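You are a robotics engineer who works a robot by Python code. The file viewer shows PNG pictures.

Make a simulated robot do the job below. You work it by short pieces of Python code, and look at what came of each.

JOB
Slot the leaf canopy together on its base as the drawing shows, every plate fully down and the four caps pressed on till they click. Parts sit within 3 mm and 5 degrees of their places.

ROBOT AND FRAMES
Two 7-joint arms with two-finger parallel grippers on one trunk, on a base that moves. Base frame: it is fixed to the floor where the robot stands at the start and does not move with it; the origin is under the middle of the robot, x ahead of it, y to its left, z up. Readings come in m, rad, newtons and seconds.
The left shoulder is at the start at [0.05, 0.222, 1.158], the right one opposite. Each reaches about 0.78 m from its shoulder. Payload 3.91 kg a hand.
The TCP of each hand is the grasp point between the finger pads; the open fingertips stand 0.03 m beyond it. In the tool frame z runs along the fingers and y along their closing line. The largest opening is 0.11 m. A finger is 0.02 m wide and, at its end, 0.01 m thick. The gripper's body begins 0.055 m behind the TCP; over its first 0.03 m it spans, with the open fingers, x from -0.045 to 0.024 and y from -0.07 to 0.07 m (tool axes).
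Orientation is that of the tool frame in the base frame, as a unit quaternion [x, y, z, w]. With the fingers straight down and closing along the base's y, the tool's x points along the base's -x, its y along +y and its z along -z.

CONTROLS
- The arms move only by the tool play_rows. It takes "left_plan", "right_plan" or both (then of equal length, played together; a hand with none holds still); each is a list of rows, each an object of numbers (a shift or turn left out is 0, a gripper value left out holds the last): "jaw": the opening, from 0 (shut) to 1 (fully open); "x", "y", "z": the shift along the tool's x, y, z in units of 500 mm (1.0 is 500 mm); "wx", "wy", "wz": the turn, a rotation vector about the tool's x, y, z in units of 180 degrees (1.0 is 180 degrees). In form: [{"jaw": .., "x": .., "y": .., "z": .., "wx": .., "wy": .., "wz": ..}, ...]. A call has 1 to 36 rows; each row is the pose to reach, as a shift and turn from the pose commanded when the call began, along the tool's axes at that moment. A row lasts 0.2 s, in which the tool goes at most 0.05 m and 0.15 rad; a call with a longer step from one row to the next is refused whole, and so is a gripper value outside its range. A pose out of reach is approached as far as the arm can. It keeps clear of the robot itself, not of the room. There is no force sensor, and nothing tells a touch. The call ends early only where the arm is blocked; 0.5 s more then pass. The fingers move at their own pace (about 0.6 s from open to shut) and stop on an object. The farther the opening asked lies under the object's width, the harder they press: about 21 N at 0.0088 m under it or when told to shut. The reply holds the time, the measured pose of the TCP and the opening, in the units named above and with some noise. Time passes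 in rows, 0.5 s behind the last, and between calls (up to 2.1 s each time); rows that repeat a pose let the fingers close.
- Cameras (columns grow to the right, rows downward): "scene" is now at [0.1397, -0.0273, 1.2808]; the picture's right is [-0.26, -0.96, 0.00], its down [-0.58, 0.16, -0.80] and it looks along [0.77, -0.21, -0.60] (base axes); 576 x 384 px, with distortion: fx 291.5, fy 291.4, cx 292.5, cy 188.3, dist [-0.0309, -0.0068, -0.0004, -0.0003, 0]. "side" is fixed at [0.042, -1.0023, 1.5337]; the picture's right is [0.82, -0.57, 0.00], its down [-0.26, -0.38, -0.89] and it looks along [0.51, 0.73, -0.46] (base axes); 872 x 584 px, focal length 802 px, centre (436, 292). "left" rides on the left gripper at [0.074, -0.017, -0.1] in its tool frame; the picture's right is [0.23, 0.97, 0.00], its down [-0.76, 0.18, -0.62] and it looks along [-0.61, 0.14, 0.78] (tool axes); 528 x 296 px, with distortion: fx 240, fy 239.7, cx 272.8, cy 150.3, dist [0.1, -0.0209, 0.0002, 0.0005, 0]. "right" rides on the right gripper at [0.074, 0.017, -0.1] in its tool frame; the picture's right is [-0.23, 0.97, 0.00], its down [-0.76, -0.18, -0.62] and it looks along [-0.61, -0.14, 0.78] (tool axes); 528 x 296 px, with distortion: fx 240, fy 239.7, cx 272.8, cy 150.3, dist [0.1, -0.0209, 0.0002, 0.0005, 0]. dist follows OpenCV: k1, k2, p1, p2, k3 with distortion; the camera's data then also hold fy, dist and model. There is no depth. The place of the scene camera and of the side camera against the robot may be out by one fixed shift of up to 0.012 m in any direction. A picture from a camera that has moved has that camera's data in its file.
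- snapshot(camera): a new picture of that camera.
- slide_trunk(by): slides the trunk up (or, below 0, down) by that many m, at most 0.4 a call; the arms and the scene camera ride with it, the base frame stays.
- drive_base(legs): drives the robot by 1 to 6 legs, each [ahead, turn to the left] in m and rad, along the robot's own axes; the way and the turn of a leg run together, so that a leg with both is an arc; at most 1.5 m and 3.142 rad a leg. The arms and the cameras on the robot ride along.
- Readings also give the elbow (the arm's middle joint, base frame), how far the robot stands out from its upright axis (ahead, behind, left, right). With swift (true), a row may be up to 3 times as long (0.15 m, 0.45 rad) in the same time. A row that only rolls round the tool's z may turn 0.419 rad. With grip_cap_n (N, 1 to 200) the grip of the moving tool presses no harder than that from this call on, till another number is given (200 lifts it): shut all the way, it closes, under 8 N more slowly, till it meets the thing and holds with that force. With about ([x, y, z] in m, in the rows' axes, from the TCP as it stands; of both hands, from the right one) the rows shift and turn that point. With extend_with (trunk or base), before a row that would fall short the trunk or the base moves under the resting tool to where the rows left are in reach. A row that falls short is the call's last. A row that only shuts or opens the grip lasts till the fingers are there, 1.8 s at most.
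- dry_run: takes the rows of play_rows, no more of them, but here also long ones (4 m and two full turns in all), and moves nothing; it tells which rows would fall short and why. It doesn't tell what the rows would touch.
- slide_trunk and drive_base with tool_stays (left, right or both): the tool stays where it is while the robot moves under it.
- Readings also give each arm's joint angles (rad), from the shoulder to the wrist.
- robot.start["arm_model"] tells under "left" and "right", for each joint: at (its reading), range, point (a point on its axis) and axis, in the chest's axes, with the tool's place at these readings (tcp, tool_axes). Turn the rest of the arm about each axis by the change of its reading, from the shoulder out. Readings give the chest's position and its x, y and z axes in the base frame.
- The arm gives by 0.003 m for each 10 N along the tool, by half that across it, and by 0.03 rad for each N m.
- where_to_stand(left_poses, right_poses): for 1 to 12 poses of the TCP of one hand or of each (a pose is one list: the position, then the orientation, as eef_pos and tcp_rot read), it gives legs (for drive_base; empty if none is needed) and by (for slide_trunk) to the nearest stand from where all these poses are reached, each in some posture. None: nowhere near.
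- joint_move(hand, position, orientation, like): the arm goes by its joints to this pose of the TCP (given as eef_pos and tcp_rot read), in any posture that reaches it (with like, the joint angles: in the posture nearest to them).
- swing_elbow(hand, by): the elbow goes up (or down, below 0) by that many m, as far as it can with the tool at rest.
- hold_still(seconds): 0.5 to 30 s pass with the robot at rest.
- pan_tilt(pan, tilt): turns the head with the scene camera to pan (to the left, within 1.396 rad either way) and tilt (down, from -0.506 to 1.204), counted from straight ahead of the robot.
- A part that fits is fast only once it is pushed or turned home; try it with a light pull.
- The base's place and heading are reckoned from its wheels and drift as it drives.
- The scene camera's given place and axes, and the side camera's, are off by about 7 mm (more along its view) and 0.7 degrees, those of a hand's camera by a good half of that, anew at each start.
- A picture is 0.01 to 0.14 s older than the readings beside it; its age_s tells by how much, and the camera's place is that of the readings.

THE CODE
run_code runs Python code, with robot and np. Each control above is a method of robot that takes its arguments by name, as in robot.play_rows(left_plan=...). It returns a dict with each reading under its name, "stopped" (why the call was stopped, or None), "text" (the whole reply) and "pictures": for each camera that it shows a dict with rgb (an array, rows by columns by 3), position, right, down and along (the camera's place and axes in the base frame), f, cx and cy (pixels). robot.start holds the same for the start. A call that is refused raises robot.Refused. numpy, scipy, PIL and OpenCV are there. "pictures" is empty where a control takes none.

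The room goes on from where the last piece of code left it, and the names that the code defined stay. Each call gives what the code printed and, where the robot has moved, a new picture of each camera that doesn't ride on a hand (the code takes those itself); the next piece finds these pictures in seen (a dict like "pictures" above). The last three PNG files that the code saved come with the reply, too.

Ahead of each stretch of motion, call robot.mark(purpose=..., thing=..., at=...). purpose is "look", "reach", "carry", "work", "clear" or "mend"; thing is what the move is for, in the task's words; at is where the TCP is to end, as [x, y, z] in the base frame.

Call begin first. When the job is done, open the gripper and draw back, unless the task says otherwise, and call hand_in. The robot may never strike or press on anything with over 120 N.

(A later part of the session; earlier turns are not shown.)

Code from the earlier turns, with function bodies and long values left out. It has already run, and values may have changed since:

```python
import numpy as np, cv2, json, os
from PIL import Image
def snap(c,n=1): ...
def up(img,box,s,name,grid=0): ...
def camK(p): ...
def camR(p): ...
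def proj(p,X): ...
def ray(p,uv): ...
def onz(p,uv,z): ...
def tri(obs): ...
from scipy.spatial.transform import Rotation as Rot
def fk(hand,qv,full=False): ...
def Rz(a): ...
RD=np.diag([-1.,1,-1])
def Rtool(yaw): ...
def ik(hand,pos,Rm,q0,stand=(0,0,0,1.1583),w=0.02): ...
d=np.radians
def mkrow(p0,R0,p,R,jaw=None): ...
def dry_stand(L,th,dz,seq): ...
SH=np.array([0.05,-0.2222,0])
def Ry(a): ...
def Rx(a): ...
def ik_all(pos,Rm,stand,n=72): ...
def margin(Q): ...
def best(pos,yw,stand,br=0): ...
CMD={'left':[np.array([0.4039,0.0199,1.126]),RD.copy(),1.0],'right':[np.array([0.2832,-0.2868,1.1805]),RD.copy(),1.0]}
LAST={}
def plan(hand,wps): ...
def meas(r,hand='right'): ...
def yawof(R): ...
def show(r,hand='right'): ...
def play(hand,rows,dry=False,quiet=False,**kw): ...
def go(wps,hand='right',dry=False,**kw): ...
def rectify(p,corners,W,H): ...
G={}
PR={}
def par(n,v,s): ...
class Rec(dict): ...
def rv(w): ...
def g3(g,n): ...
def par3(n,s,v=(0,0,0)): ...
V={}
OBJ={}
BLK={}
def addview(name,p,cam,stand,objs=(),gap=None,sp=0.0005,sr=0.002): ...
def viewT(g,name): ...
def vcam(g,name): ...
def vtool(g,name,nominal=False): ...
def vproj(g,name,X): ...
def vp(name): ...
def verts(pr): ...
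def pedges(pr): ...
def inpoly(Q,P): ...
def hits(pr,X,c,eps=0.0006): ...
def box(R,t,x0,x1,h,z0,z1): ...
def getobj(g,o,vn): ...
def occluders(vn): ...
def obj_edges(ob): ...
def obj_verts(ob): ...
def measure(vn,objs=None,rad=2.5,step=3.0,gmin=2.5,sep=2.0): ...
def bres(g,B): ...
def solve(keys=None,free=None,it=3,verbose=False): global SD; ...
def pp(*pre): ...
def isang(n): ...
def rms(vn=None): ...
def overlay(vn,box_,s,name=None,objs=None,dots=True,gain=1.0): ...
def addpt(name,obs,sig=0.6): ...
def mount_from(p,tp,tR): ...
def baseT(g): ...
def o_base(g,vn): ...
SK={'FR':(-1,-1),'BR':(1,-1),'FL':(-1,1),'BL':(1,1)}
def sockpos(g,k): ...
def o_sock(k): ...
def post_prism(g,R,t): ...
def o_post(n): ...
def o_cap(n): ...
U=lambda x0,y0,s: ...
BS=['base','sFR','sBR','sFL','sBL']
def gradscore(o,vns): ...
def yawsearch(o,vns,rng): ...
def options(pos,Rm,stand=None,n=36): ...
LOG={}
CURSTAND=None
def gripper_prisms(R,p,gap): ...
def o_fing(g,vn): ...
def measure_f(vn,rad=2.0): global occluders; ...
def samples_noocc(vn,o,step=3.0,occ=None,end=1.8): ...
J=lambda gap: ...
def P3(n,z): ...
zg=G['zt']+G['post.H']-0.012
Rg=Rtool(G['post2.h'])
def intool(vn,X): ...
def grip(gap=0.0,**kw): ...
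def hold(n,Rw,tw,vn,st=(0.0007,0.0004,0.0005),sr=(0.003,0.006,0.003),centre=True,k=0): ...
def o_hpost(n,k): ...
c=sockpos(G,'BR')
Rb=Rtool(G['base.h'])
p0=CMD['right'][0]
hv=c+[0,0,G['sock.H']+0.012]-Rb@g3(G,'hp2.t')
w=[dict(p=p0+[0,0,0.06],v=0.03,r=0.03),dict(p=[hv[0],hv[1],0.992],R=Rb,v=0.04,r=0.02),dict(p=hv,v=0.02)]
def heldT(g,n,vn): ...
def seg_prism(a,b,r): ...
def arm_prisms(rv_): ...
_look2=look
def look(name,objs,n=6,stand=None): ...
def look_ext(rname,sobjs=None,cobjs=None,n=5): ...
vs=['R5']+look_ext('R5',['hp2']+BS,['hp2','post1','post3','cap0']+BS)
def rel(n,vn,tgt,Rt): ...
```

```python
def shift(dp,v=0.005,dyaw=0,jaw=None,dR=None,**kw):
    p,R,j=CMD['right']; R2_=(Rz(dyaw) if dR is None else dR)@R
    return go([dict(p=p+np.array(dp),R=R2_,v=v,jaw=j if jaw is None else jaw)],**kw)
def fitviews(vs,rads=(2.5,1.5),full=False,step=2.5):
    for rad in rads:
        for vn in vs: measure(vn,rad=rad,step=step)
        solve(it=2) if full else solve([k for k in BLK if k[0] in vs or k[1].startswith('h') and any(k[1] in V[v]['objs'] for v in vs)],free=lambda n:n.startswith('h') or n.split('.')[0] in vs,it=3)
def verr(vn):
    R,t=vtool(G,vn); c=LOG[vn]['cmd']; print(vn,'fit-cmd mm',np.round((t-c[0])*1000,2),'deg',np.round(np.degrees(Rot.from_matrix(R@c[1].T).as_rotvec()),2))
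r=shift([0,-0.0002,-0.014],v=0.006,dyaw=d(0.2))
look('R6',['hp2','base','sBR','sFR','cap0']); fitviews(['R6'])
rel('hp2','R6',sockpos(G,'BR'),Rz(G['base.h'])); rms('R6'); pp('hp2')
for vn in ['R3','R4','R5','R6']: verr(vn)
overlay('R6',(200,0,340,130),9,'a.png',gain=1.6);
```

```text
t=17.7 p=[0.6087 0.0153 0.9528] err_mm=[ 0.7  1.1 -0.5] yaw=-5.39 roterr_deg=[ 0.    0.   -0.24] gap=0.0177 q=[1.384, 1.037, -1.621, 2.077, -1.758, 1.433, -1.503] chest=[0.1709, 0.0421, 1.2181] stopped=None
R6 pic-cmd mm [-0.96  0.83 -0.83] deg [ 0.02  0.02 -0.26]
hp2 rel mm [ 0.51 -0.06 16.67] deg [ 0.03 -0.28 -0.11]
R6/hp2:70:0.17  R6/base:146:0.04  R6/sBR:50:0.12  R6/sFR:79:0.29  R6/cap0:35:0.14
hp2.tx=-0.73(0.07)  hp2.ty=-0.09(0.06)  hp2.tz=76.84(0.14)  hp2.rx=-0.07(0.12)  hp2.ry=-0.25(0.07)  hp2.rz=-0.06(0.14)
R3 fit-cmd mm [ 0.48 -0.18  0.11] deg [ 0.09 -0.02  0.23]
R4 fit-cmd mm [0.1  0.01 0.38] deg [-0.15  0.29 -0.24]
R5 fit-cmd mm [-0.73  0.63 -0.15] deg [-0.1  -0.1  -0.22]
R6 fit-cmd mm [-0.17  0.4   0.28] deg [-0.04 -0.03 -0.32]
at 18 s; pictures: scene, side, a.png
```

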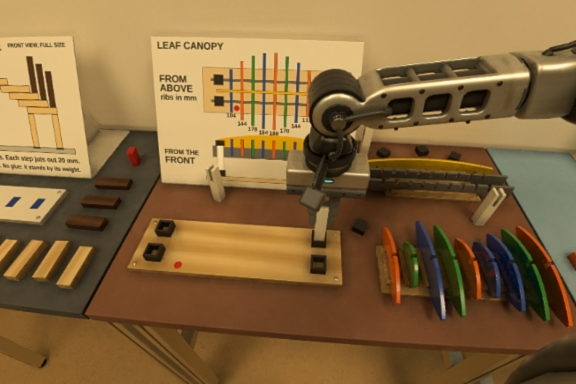

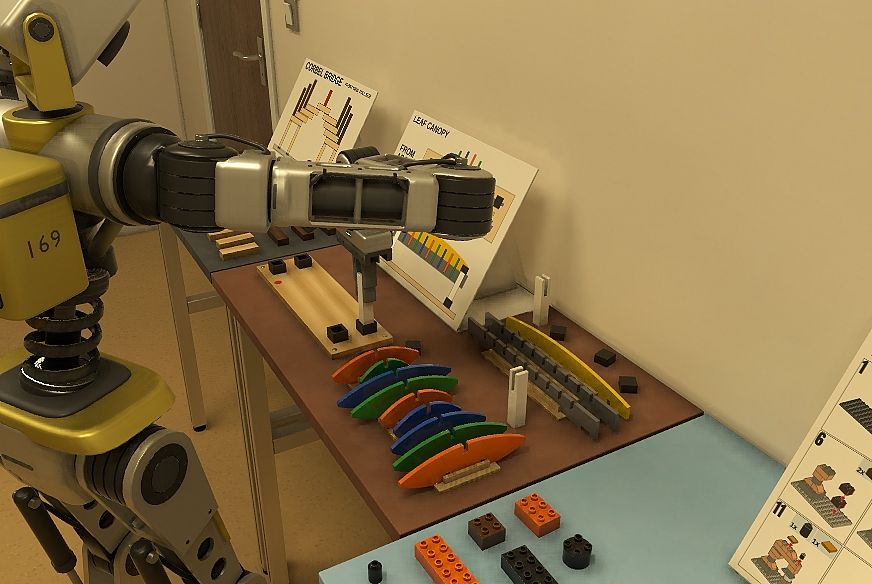

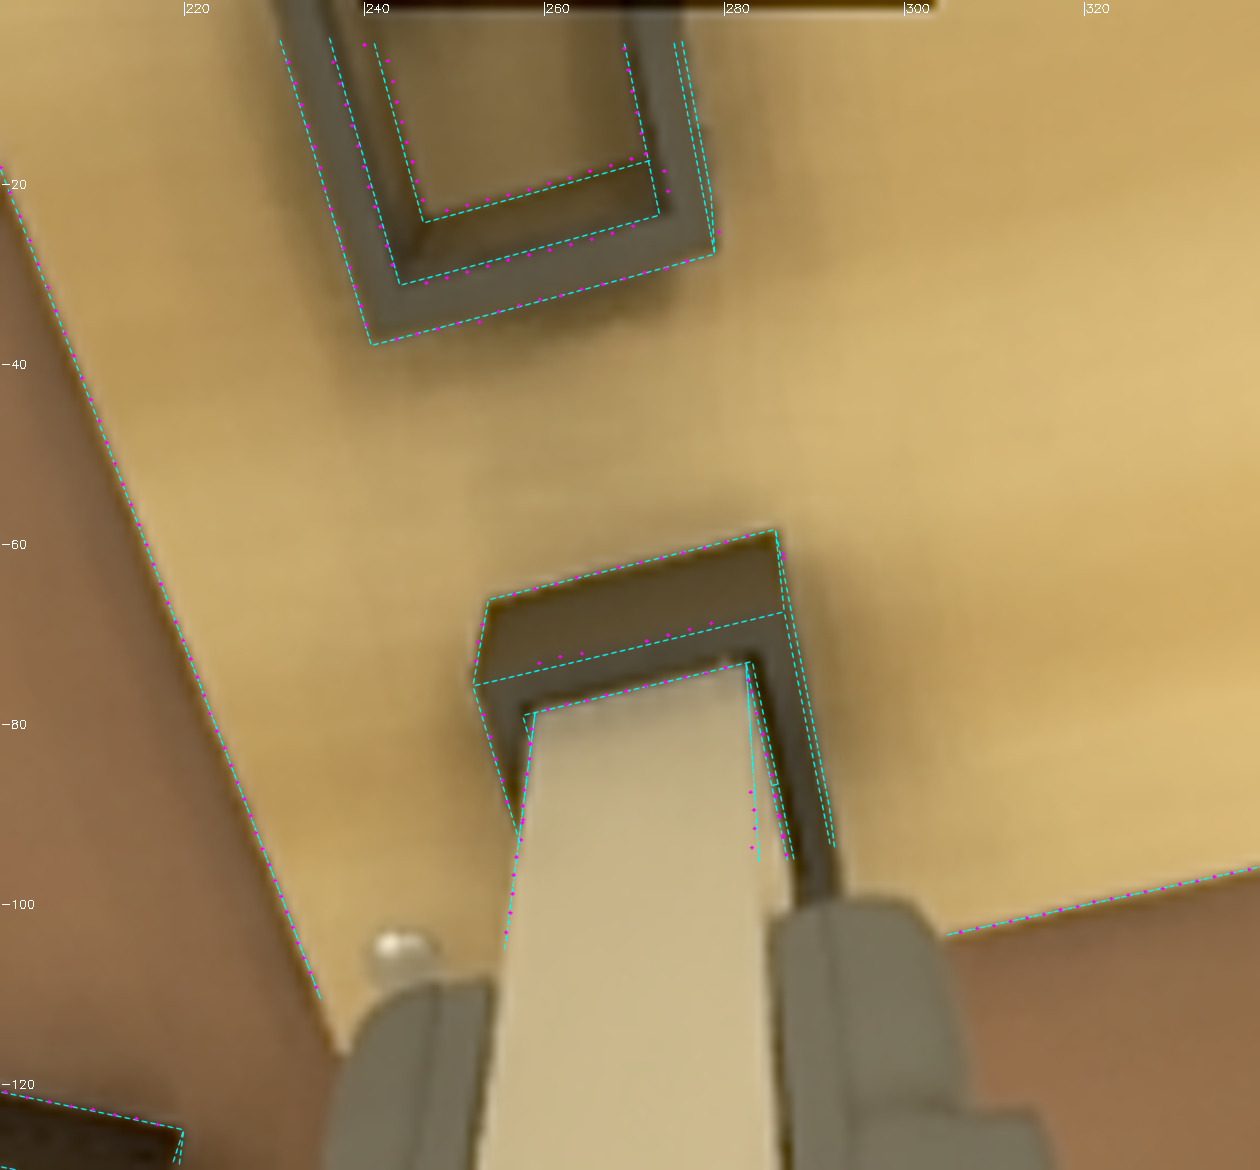

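```python
robot.mark(purpose='work',thing='post',at=(CMD['right'][0]-[0,0,0.018]).tolist())
r=shift([-0.0003,0,-0.0185],v=0.006)
look('R7',['hp2','base','sBR','sFR','cap0']); 
PR['R7.tz']=(0,0.002)
fitviews(['R7'])
rel('hp2','R7',sockpos(G,'BR'),Rz(G['base.h'])); rms('R7'); pp('hp2'); verr('R7')
overlay('R7',(200,0,340,200),6,'a.png',gain=1.6);
```

```text
t=18.9 p=[0.6064 0.0144 0.938 ] err_mm=[-1.3  0.2  3.2] yaw=-5.39 roterr_deg=[ 0.    0.   -0.24] gap=0.0177 q=[1.351, 1.026, -1.637, 2.059, -1.792, 1.401, -1.503] chest=[0.1704, 0.042, 1.2183] stopped=None
R7 pic-cmd mm [-0.1   1.23  3.94] deg [ 0.02 -0.03 -0.34]
hp2 rel mm [0.43 0.24 1.61] deg [-0.01 -0.33 -0.11]
R7/hp2:62:0.20  R7/base:144:0.04  R7/sBR:43:0.26  R7/sFR:89:0.32  R7/cap0:39:0.14
hp2.tx=-0.69(0.07)  hp2.ty=-0.06(0.06)  hp2.tz=76.59(0.13)  hp2.rx=-0.07(0.11)  hp2.ry=-0.34(0.07)  hp2.rz=-0.04(0.14)
R7 fit-cmd mm [0.18 0.73 3.47] deg [-0.08  0.01 -0.29]
at 19 s; pictures: scene, side, a.png
```

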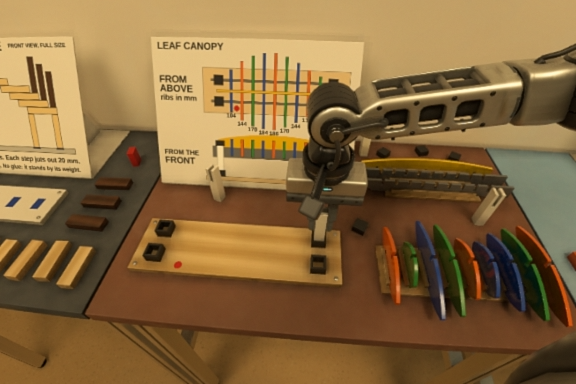

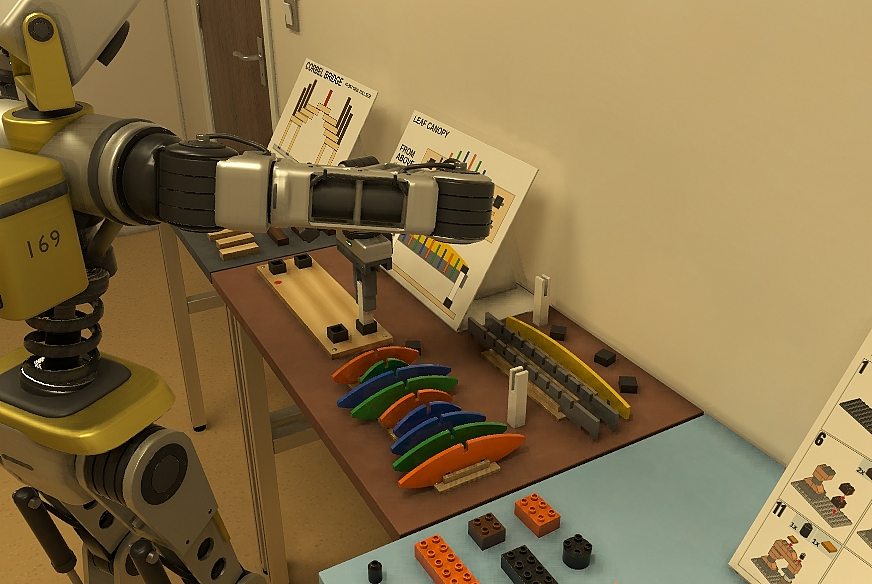

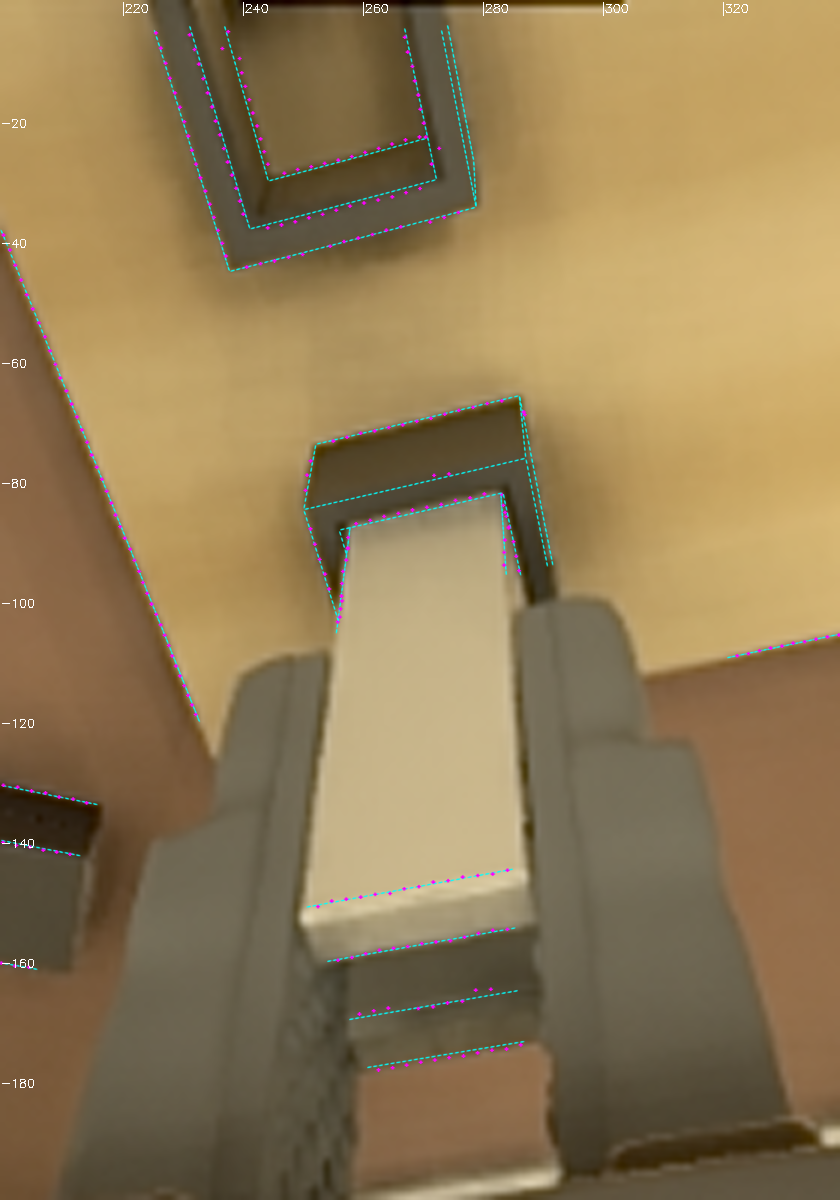

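```python
r=shift([0,0,-0.003],v=0.003)
look('R8',['hp2','base','sBR','sFR','cap0']); 
PR['R8.tz']=(0,0.002)
fitviews(['R8'])
rel('hp2','R8',sockpos(G,'BR'),Rz(G['base.h'])); rms('R8'); pp('hp2'); verr('R8')
a=V['R7']['p']['rgb'][0:200,200:340]; b=V['R8']['p']['rgb'][0:200,200:340]
df=np.clip(128+3*(b.astype(int)-a),0,255).astype(np.uint8)
Image.fromarray(cv2.resize(np.hstack([a,b,df]),None,fx=3.3,fy=3.3,interpolation=cv2.INTER_CUBIC)).save('a.png')
```

```text
t=19.6 p=[0.6064 0.0146 0.9379] err_mm=[-1.3  0.4  6.1] yaw=-5.27 roterr_deg=[-0.01 -0.23 -0.13] gap=0.0177 q=[1.349, 1.026, -1.635, 2.058, -1.794, 1.403, -1.503] chest=[0.1708, 0.0427, 1.2193] stopped=None
R8 pic-cmd mm [-0.06  1.45  6.86] deg [ 0.02 -0.05 -0.32]
hp2 rel mm [0.42 0.45 1.81] deg [-0.04 -0.46 -0.11]
R8/hp2:63:0.21  R8/base:145:0.05  R8/sBR:44:0.21  R8/sFR:90:0.35  R8/cap0:39:0.15
hp2.tx=-0.65(0.08)  hp2.ty=-0.04(0.06)  hp2.tz=76.33(0.13)  hp2.rx=-0.09(0.10)  hp2.ry=-0.44(0.06)  hp2.rz=-0.02(0.13)
R8 fit-cmd mm [0.17 0.96 6.41] deg [-0.12 -0.02 -0.27]
at 20 s; pictures: scene, side, a.png
```

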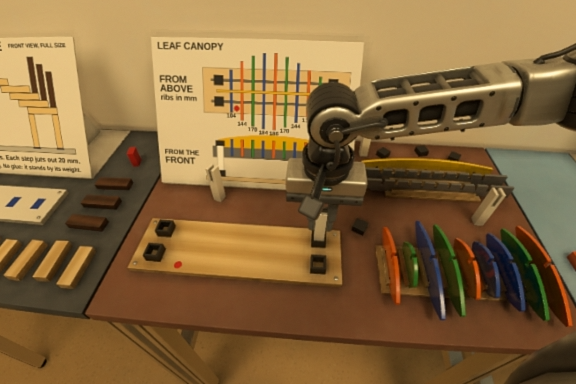

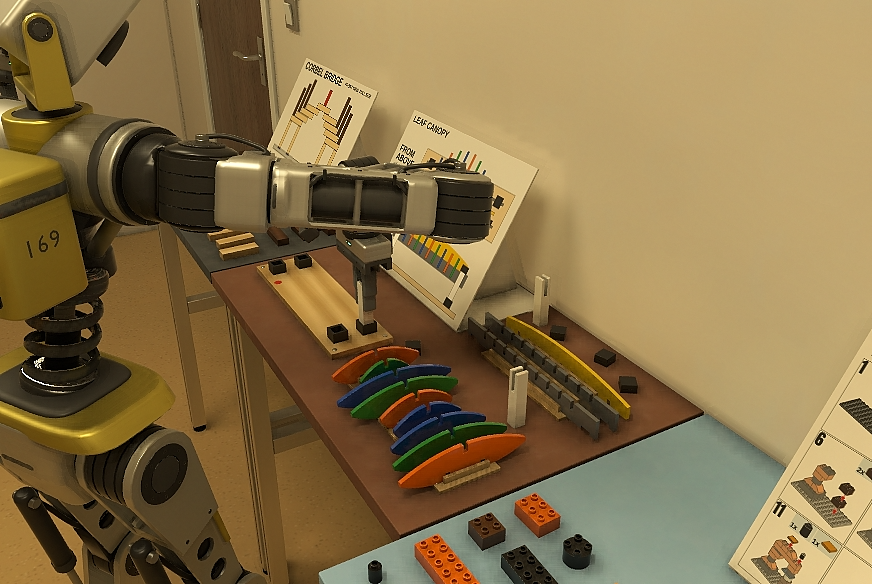

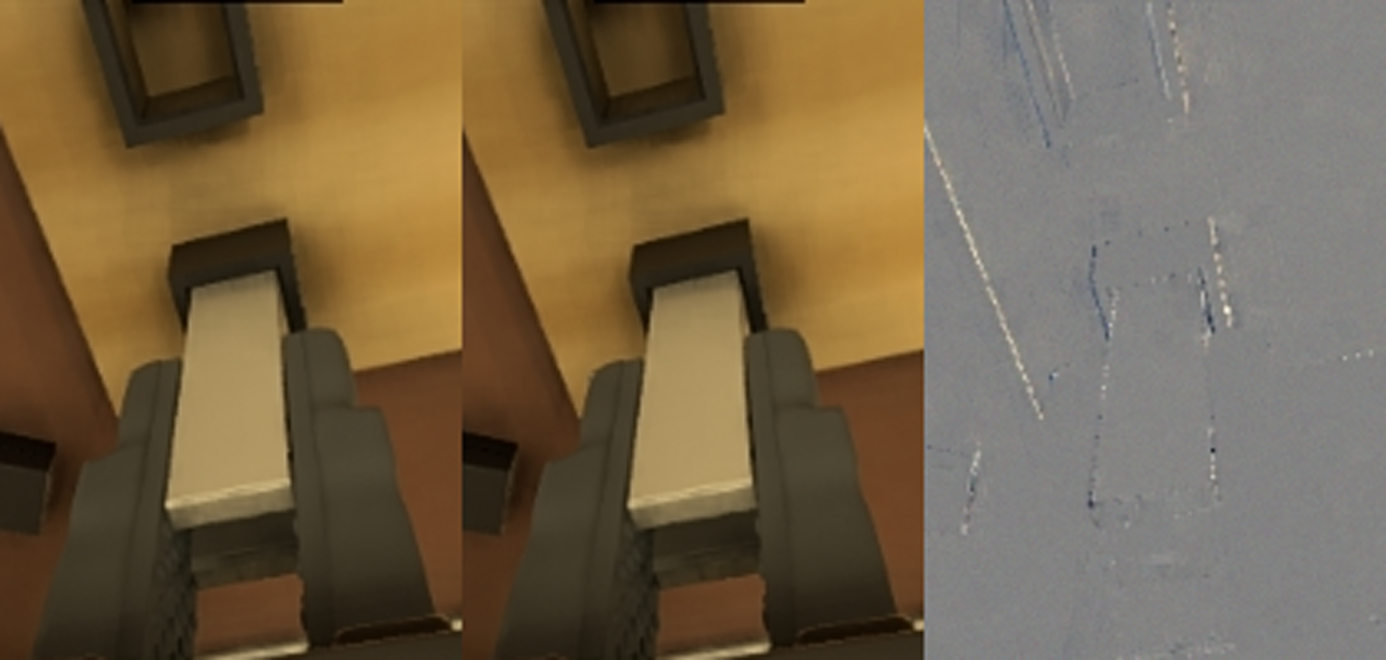

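```python
# refine base model: 12 mm thick with a small bevel, 18 mm sockets with a chamfered mouth
par('base.T',0.012,0.0002); par('base.e',0.001,0.002); par('sock.H',0.018,0.0007); par('sock.it',0.0102,0.001); par('sock.i',0.0093,0.001)
def o_base(g,vn):
    R,t=baseT(g); return dict(prisms=[box(R,t,-g['base.W'],g['base.W'],g['base.L'],-g['base.T'],-g['base.e'])])
def o_sock(k):
    def f(g,vn):
        R,_=baseT(g); c=sockpos(g,k); o,i,it,H=g['sock.o'],g['sock.i'],g['sock.it'],g['sock.H']
        prs=[]; lines=[]
        for m in range(4):
            Rm=R@Rz(m*np.pi/2); prs.append((Rm,c,[(i,0),(o,0),(o,H),(it,H),(i,H-0.002)],o)); q=lambda x,y,z:c+Rm@[x,y,z]
            lines+=[(q(o,-o,0),q(o,o,0)),(q(o,-o,H),q(o,o,H)),(q(o,o,0),q(o,o,H)),(q(it,-it,H),q(it,it,H)),(q(i,-i,0),q(i,i,0))]
        return dict(prisms=prs,lines=lines,noedges=True)
    return f
OBJ['base']=o_base
for k in SK: OBJ['s'+k]=o_sock(k)
for k in [k for k in BLK if k[0] in('R7','R8')]: BLK.pop(k)
par('hp2.tz',0.0767,0.0005)
def remeasure(objs,rad=1.5):
    for vn in set(k[0] for k in BLK if k[1] in objs): measure(vn,[o for o in objs if o in V[vn]['objs']],rad=rad,step=2.5)
for _ in range(2): remeasure(BS); solve(it=2)
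pp('zt','base.','sock.','right.','post1','hp2'); rms('R6'); rms('S0'); rms('C2')
zg=G['zt']+G['post.H']-0.012; p0=CMD['right'][0]; Rg=Rtool(G['post1.h']-np.pi/2)
w0=[dict(p=p0+[0,0,0.006],jaw=J(0.036),v=0.01)]
robot.mark(purpose='clear',thing='post',at=(p0+[0,0,0.07]).tolist())
rows=plan('right',w0); r=play('right',rows)
w=[dict(p=[p0[0],p0[1],1.015],v=0.03,r=0.025),dict(p=P3('post1',1.01),R=Rg,jaw=J(0.04),r=0.03),dict(p=P3('post1',zg),v=0.025)]
t=go(w,dry=True); print(t); assert 'every' in t
robot.mark(purpose='reach',thing='post',at=P3('post1',zg).tolist())
r=go(w)
look('R9',['post1']); fitviews(['R9'],full=True); pp('post1','post.'); verr('R9')
print('post bottom in tool',intool('R9',P3('post1',G['zt']))*1000)
overlay('R9',(130,0,430,230),4.5,'a.png',gain=1.4);
```

```text
zt=848.84(0.54)
base.x=595.21(0.40)  base.y=160.91(0.44)  base.h=-5.29(0.07)  base.T=11.34(0.10)  base.W=54.83(0.11)  base.L=185.08(0.33)  base.e=0.96(0.08)
sock.a=26.04(0.05)  sock.b=144.15(0.27)  sock.o=13.15(0.04)  sock.i=9.47(0.05)  sock.H=19.66(0.21)  sock.it=10.13(0.04)
right.tx=0.48(0.14)  right.ty=-1.69(0.29)  right.tz=0.01(0.39)  right.rx=-0.16(0.09)  right.ry=0.39(0.06)  right.rz=-0.02(0.04)  right.f=-3.90(1.43)  right.cx=-670.71(197.65)  right.cy=-183.99(301.27)
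post1.x=729.39(0.55)  post1.y=217.37(0.55)  post1.h=61.81(0.53)
hp2.tx=-0.67(0.19)  hp2.ty=-0.02(0.08)  hp2.tz=76.91(0.39)  hp2.rx=-0.03(0.12)  hp2.ry=-0.43(0.10)  hp2.rz=-0.03(0.15)
R6/hp2:70:0.15  R6/cap0:35:0.09  R6/base:147:0.03  R6/sFR:80:0.06  R6/sBR:50:0.21
S0/post1:78:0.27  S0/post2:105:0.11  S0/post3:120:0.21  S0/post4:98:0.16  S0/cap1:22:0.21  S0/cap2:36:0.11  S0/cap3:29:0.13  S0/base:175:0.06  S0/sFR:16:0.11  S0/sBR:17:0.08  S0/sFL:12:0.09  S0/sBL:14:0.05
C2/post1:50:0.23  C2/post2:50:0.12  C2/post3:84:0.05  C2/post4:23:0.08  C2/cap0:20:0.09  C2/cap1:17:0.13  C2/cap2:18:0.08  C2/base:268:0.10  C2/sFR:15:0.11  C2/sBR:15:0.07  C2/sFL:16:0.09  C2/sBL:15:0.06
t=20.4 p=[0.6079 0.0143 0.9375] err_mm=[ 0.2  0.1 -0.3] yaw=-5.27 roterr_deg=[ 0.1  -0.23 -0.13] gap=0.0358 q=[1.349, 1.03, -1.635, 2.065, -1.796, 1.401, -1.501] chest=[0.1704, 0.0425, 1.2187] stopped=None
every row is in reach
t=23.4 p=[0.7297 0.2193 0.9255] err_mm=[0.3 1.9 0.2] yaw=-28.24 roterr_deg=[-0.14 -0.08 -0.05] gap=0.0397 q=[1.391, 0.216, -1.592, 0.869, -1.669, 1.414, -1.494] chest=[0.171, 0.0416, 1.2157] stopped=None
R9 pic-cmd mm [ 0.66  0.98 -0.11] deg [-0.14  0.07 -0.19]
post1.x=729.09(0.39)  post1.y=216.98(0.35)  post1.h=64.06(0.21)
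post.w=9.03(0.02)  post.H=88.33(0.15)  post.s=3.30(0.02)  post.d=31.58(0.25)
R9 fit-cmd mm [ 0.64  1.32 -0.32] deg [-0.12 -0.17 -0.25]
post bottom in tool [ 0.289  -1.9214 75.7961]
at 23 s; pictures: scene, side, a.png
```

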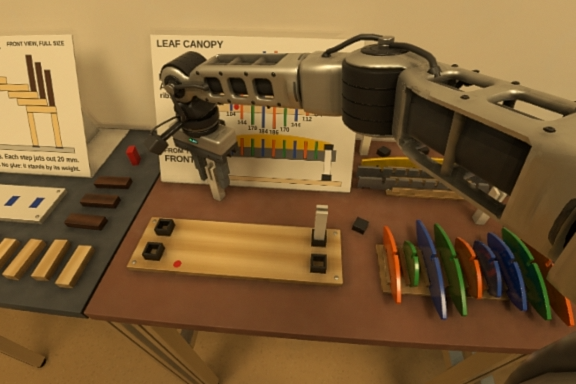

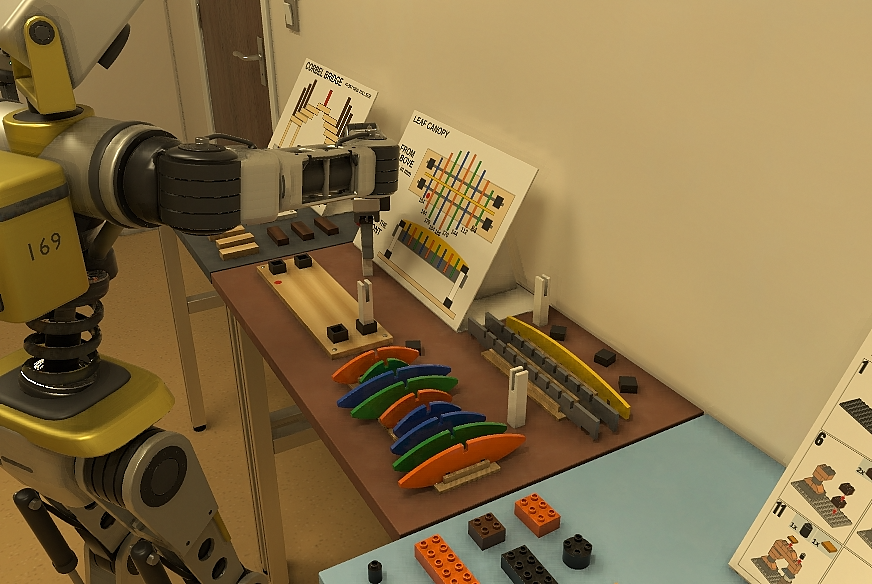

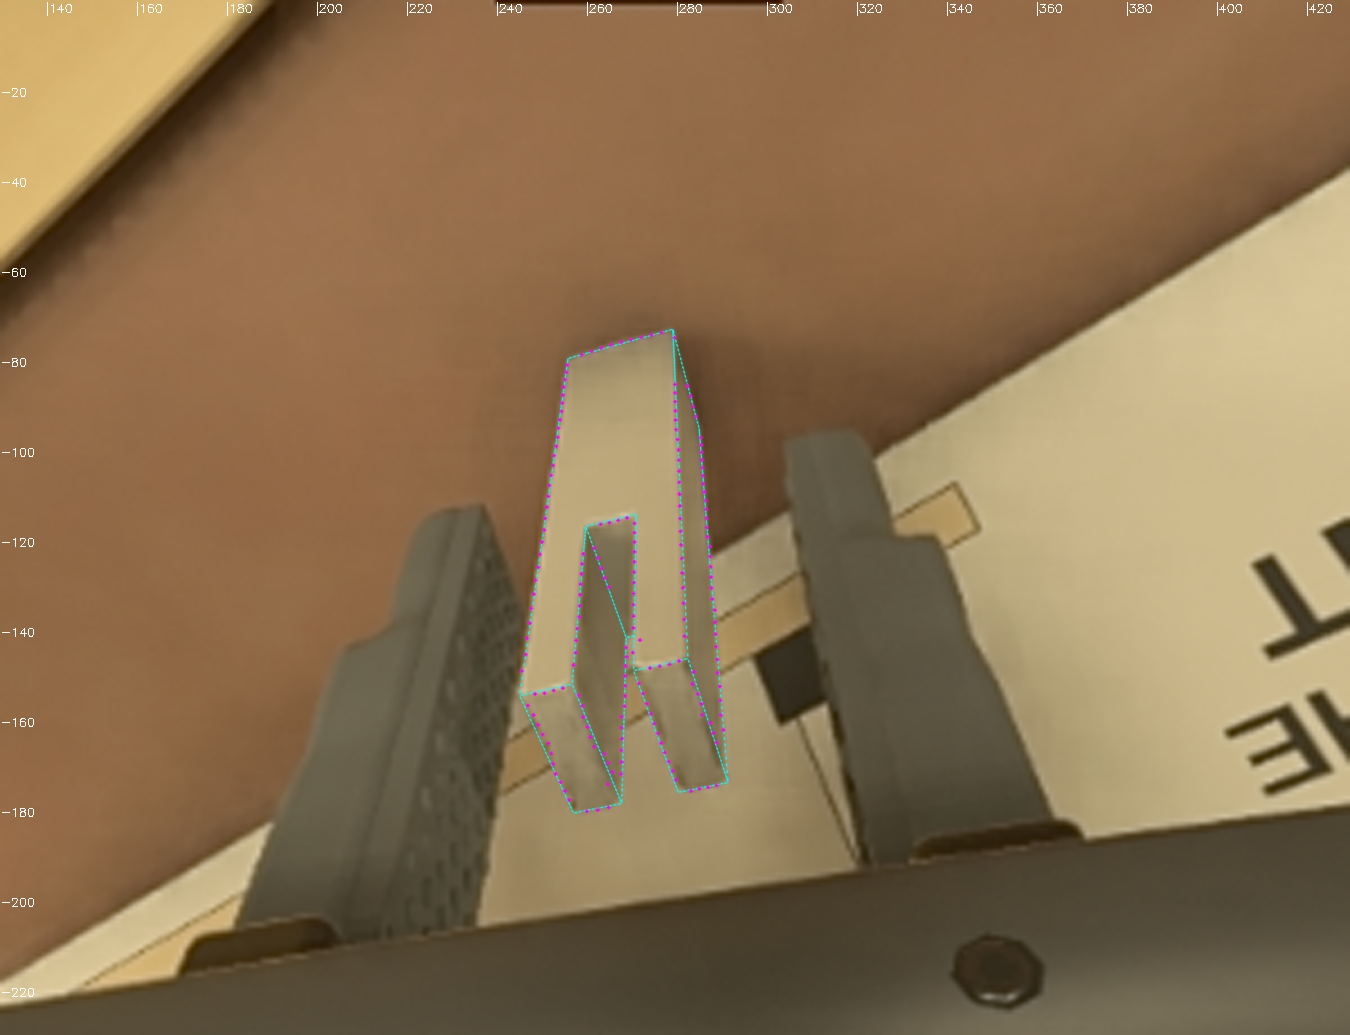

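```python
def centre_and_grip(vn,Xw,Rwant,gap_mid,dx=False,gap=0.0):
    """shift the tool so that Xw lies on its mid-plane and turn it to Rwant, while the jaws close"""
    R,t=vtool(G,vn); e=R.T@(Xw-t); p,Rc,j=CMD['right']
    dyaw=d(yawof(Rwant)-yawof(R)); dyaw=(dyaw+np.pi)%(2*np.pi)-np.pi
    dp=R@[e[0] if dx else 0,e[1],0]; dp[2]=0
    print('corr mm',np.round(dp*1000,2),'deg',round(np.degrees(dyaw),2))
    rows=[(p+dp,Rz(dyaw)@Rc,J(gap_mid)),(p+dp,Rz(dyaw)@Rc,J(gap))]
    return play('right',rows),Rz(dyaw)@R,t+dp
def hold2(n,Rw,tw,R,t,k=0,st=(0.0007,0.0003,0.0005),sr=(0.003,0.006,0.003)):
    tt=R.T@(tw-t); w=Rot.from_matrix(R.T@Rw@Rz(-k*np.pi/2)@RD).as_rotvec(); print(n,'in hand',np.round(tt*1000,2),np.round(np.degrees(w),2))
    tt[1]=0; w[0]=0; w[2]=0; par3(n+'.t',st,tt); par3(n+'.r',sr,w)
r,Rt_,tt_=centre_and_grip('R9',P3('post1',0.925),Rtool(G['post1.h']-np.pi/2),0.03)
hold2('hp1',Rz(G['post1.h']),P3('post1',G['zt']),Rt_,tt_,k=1); OBJ['hp1']=o_hpost('hp1',1)
c=sockpos(G,'BL'); Rb=Rtool(G['base.h']-np.pi/2); p0=CMD['right'][0]
hv=c+[0,0,0.027]-Rb@g3(G,'hp1.t')
w=[dict(p=p0+[0,0,0.055],v=0.03,r=0.03),dict(p=[hv[0],hv[1],0.985],R=Rb,v=0.04,r=0.015),dict(p=hv,v=0.015)]
t=go(w,dry=True); print(t); assert 'every' in t
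robot.mark(purpose='carry',thing='post',at=(hv-[0,0,0.027]).tolist())
r=go(w)
def o_ppost(k):
    n='q'+k; par3(n+'.t',(0.0003,0.0003,0.0006)); par3(n+'.r',(0.01,0.01,0.01))
    def f(g,vn):
        R,_=baseT(g); return dict(prisms=[post_prism(g,R@rv(g3(g,n+'.r')),sockpos(g,k)+R@g3(g,n+'.t'))])
    OBJ[n]=f
o_ppost('BR')
look('R10',['hp1','qBR']+BS)
vs=['R10']+look_ext('R10',['hp1','qBR']+BS,['hp1','qBR','cap0']+BS)
fitviews(vs,(3,2,1.5),full=True)
pp('right.','zt','hp1','base.','sock.','qBR'); [rms(v) for v in vs]; verr('R10')
rel('hp1','R10',sockpos(G,'BL'),Rz(G['base.h']-np.pi/2))
overlay('R10',(130,0,430,200),4.5,'a.png',gain=1.5);
```

```text
corr mm [-0.93 -1.72  0.  ] deg 2.51
t=24.0 p=[0.7284 0.2171 0.9251] err_mm=[-0.1  1.4 -0.2] yaw=-25.65 roterr_deg=[-0.2   0.16  0.03] gap=0.0176 q=[1.391, 0.229, -1.593, 0.89, -1.669, 1.414, -1.529] chest=[0.171, 0.0416, 1.2157] stopped=None
hp1 in hand [ 0.29  0.04 75.8 ] [-0.03  0.21 -0.  ]
every row is in reach
t=27.2 p=[0.6328 0.3037 0.9773] err_mm=[-1.5  2.5 14. ] yaw=-95.43 roterr_deg=[ 0.37 -0.75 -0.14] gap=0.017 q=[1.461, 0.023, -1.56, 0.967, -1.677, 1.51, -0.04] chest=[0.1687, 0.0408, 1.216] stopped=None
R10 pic-cmd mm [ 0.35  0.44 13.98] deg [ 0.36 -0.73 -0.26]
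right.tx=0.41(0.13)  right.ty=-2.03(0.26)  right.tz=-0.17(0.36)  right.rx=-0.18(0.08)  right.ry=0.36(0.06)  right.rz=-0.01(0.04)  right.f=-1.80(1.30)  right.cx=-600.56(188.44)  right.cy=-529.05(268.72)
zt=849.42(0.41)
hp1.tx=-1.04(0.28)  hp1.ty=0.50(0.12)  hp1.tz=75.67(0.39)  hp1.rx=-0.65(0.09)  hp1.ry=-0.25(0.22)  hp1.rz=0.06(0.15)
base.x=595.10(0.25)  base.y=160.08(0.25)  base.h=-5.26(0.05)  base.T=11.32(0.09)  base.W=54.69(0.07)  base.L=184.34(0.19)  base.e=0.96(0.07)
sock.a=25.94(0.04)  sock.b=143.70(0.15)  sock.o=13.17(0.02)  sock.i=9.32(0.05)  sock.H=18.32(0.15)  sock.it=10.11(0.03)
qBR.tx=0.20(0.20)  qBR.ty=0.19(0.22)  qBR.tz=0.33(0.27)  qBR.rx=-0.25(0.22)  qBR.ry=-0.06(0.19)  qBR.rz=-0.06(0.41)
R10/hp1:75:0.55  R10/base:113:0.11  R10/sFL:114:0.15  R10/sBL:53:0.09
S10/hp1:25:0.14  S10/qBR:67:0.17  S10/base:190:0.07  S10/sFR:16:0.07  S10/sBR:17:0.09  S10/sFL:14:0.09  S10/sBL:14:0.05
C10/hp1:22:0.09  C10/qBR:37:0.13  C10/cap0:16:0.12  C10/base:257:0.09  C10/sFR:15:0.07  C10/sBR:10:0.11  C10/sFL:16:0.10  C10/sBL:13:0.07
R10 fit-cmd mm [ 0.68  1.08 14.01] deg [ 0.48 -0.9  -0.19]
hp1 rel mm [-1.23  2.39 40.88] deg [ 1.5   0.31 -0.28]
at 27 s; pictures: scene, side, a.png
```

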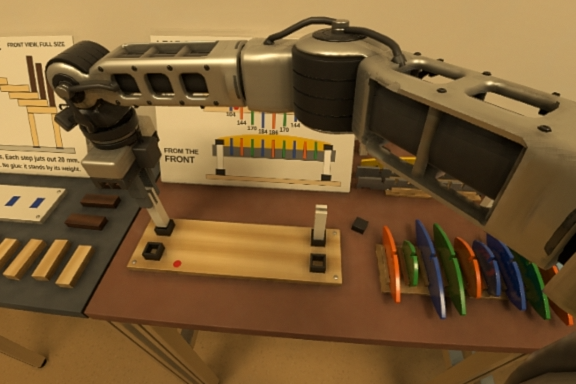

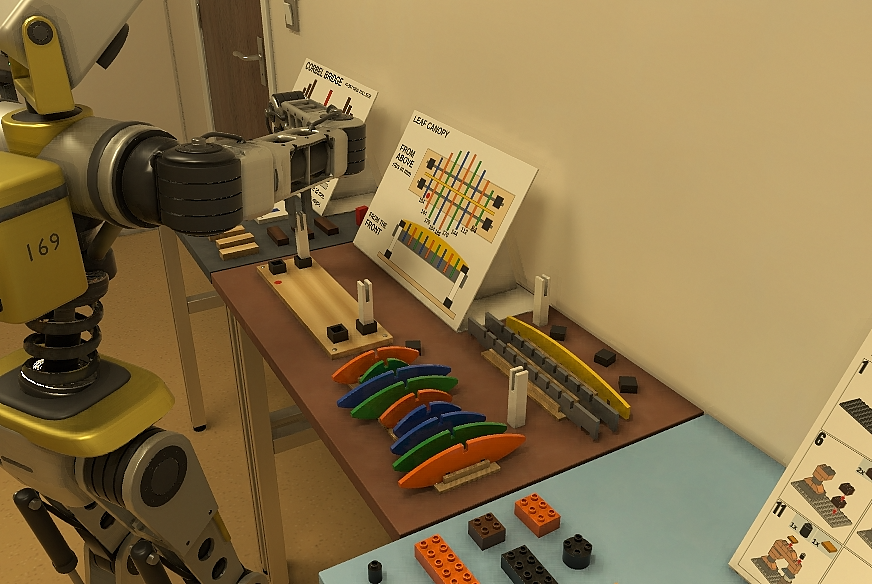

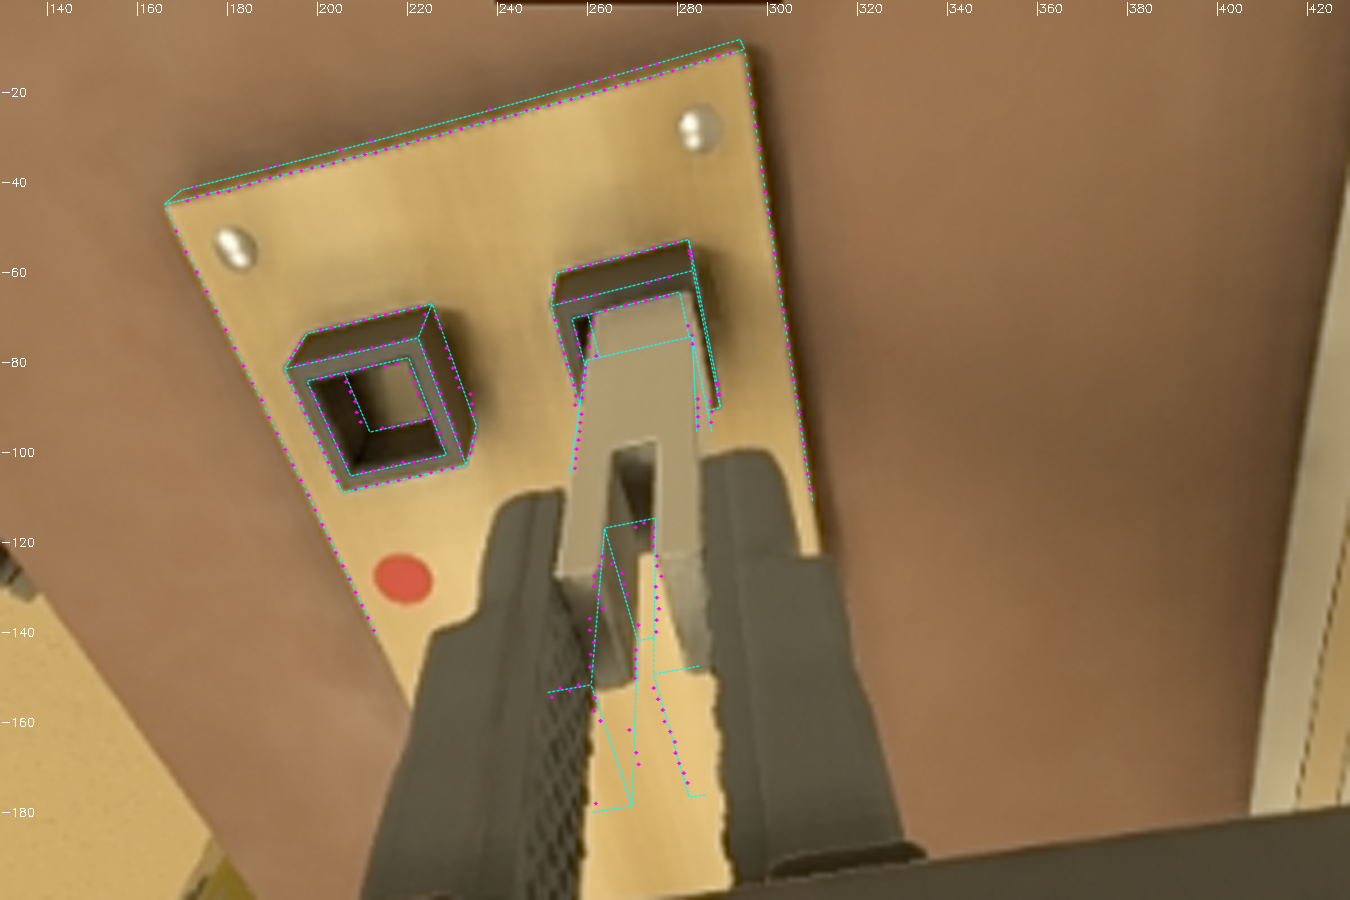

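```python
for k in [k for k in BLK if k[0] in('R10','S10','C10') and k[1]=='hp1']: BLK.pop(k)
p0=CMD['right'][0]
robot.mark(purpose='mend',thing='post',at=[p0[0],p0[1],0.984])
r=shift([0,0,0.984-p0[2]],v=0.012)
par3('hp1b.t',(0.002,0.0005,0.003),(0,0,0.099)); par3('hp1b.r',(0.01,0.03,0.005)); OBJ['hp1b']=o_hpost('hp1b',1)
look('R11',['hp1b','qBR']+BS)
vs=['R11']+look_ext('R11',['hp1b','qBR']+BS,['hp1b','qBR','cap0']+BS)
fitviews(vs,(3,2)); fitviews(vs,(1.5,),full=True)
pp('right.','zt','hp1b','base.','sock.','qBR'); [rms(v) for v in vs]; verr('R11')
rel('hp1b','R11',sockpos(G,'BL'),Rz(G['base.h']-np.pi/2))
overlay('R11',(180,20,340,180),7,'a.png',gain=1.5); overlay('S11',(260,190,340,280),12,'b.png',gain=1.4);  overlay('C11',(110,160,200,260),11,'c.png',gain=1.4);
```

```text
t=28.2 p=[0.6342 0.3014 0.9841] err_mm=[-0.1  0.2  0.1] yaw=-95.11 roterr_deg=[0.17 0.15 0.18] gap=0.017 q=[1.475, 0.03, -1.55, 0.972, -1.658, 1.532, -0.045] chest=[0.171, 0.0418, 1.2148] stopped=None
R11 pic-cmd mm [0.43 0.51 0.02] deg [-0.07  0.1  -0.07]
right.tx=0.25(0.13)  right.ty=-2.02(0.28)  right.tz=-0.22(0.38)  right.rx=-0.18(0.08)  right.ry=0.31(0.06)  right.rz=-0.00(0.03)  right.f=-2.04(1.27)  right.cx=-625.01(181.68)  right.cy=-614.85(258.11)
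zt=849.47(0.44)
hp1b.tx=-1.64(0.19)  hp1b.ty=0.77(0.10)  hp1b.tz=98.87(0.45)  hp1b.rx=-0.87(0.08)  hp1b.ry=0.10(0.12)  hp1b.rz=0.02(0.18)
base.x=594.95(0.22)  base.y=160.06(0.22)  base.h=-5.23(0.05)  base.T=11.33(0.08)  base.W=54.69(0.06)  base.L=184.31(0.17)  base.e=0.96(0.06)
sock.a=25.93(0.03)  sock.b=143.69(0.14)  sock.o=13.18(0.02)  sock.i=9.30(0.04)  sock.H=18.12(0.13)  sock.it=10.10(0.03)
qBR.tx=0.32(0.16)  qBR.ty=0.28(0.19)  qBR.tz=0.36(0.22)  qBR.rx=-0.20(0.18)  qBR.ry=-0.14(0.15)  qBR.rz=-0.03(0.34)
R11/hp1b:109:0.20  R11/base:118:0.09  R11/sFL:112:0.10  R11/sBL:54:0.12
S11/hp1b:52:0.13  S11/qBR:67:0.17  S11/base:191:0.07  S11/sFR:16:0.06  S11/sBR:17:0.08  S11/sFL:14:0.08  S11/sBL:13:0.06
C11/hp1b:47:0.07  C11/qBR:36:0.11  C11/cap0:16:0.06  C11/base:262:0.09  C11/sFR:15:0.07  C11/sBR:11:0.12  C11/sFL:16:0.12  C11/sBL:15:0.06
R11 fit-cmd mm [0.9  0.46 0.52] deg [-0.09 -0.06  0.05]
hp1b rel mm [ 0.81  2.13 24.86] deg [ 0.93  0.02 -0.03]
at 28 s; pictures: scene, side, a.png, b.png, c.png
```

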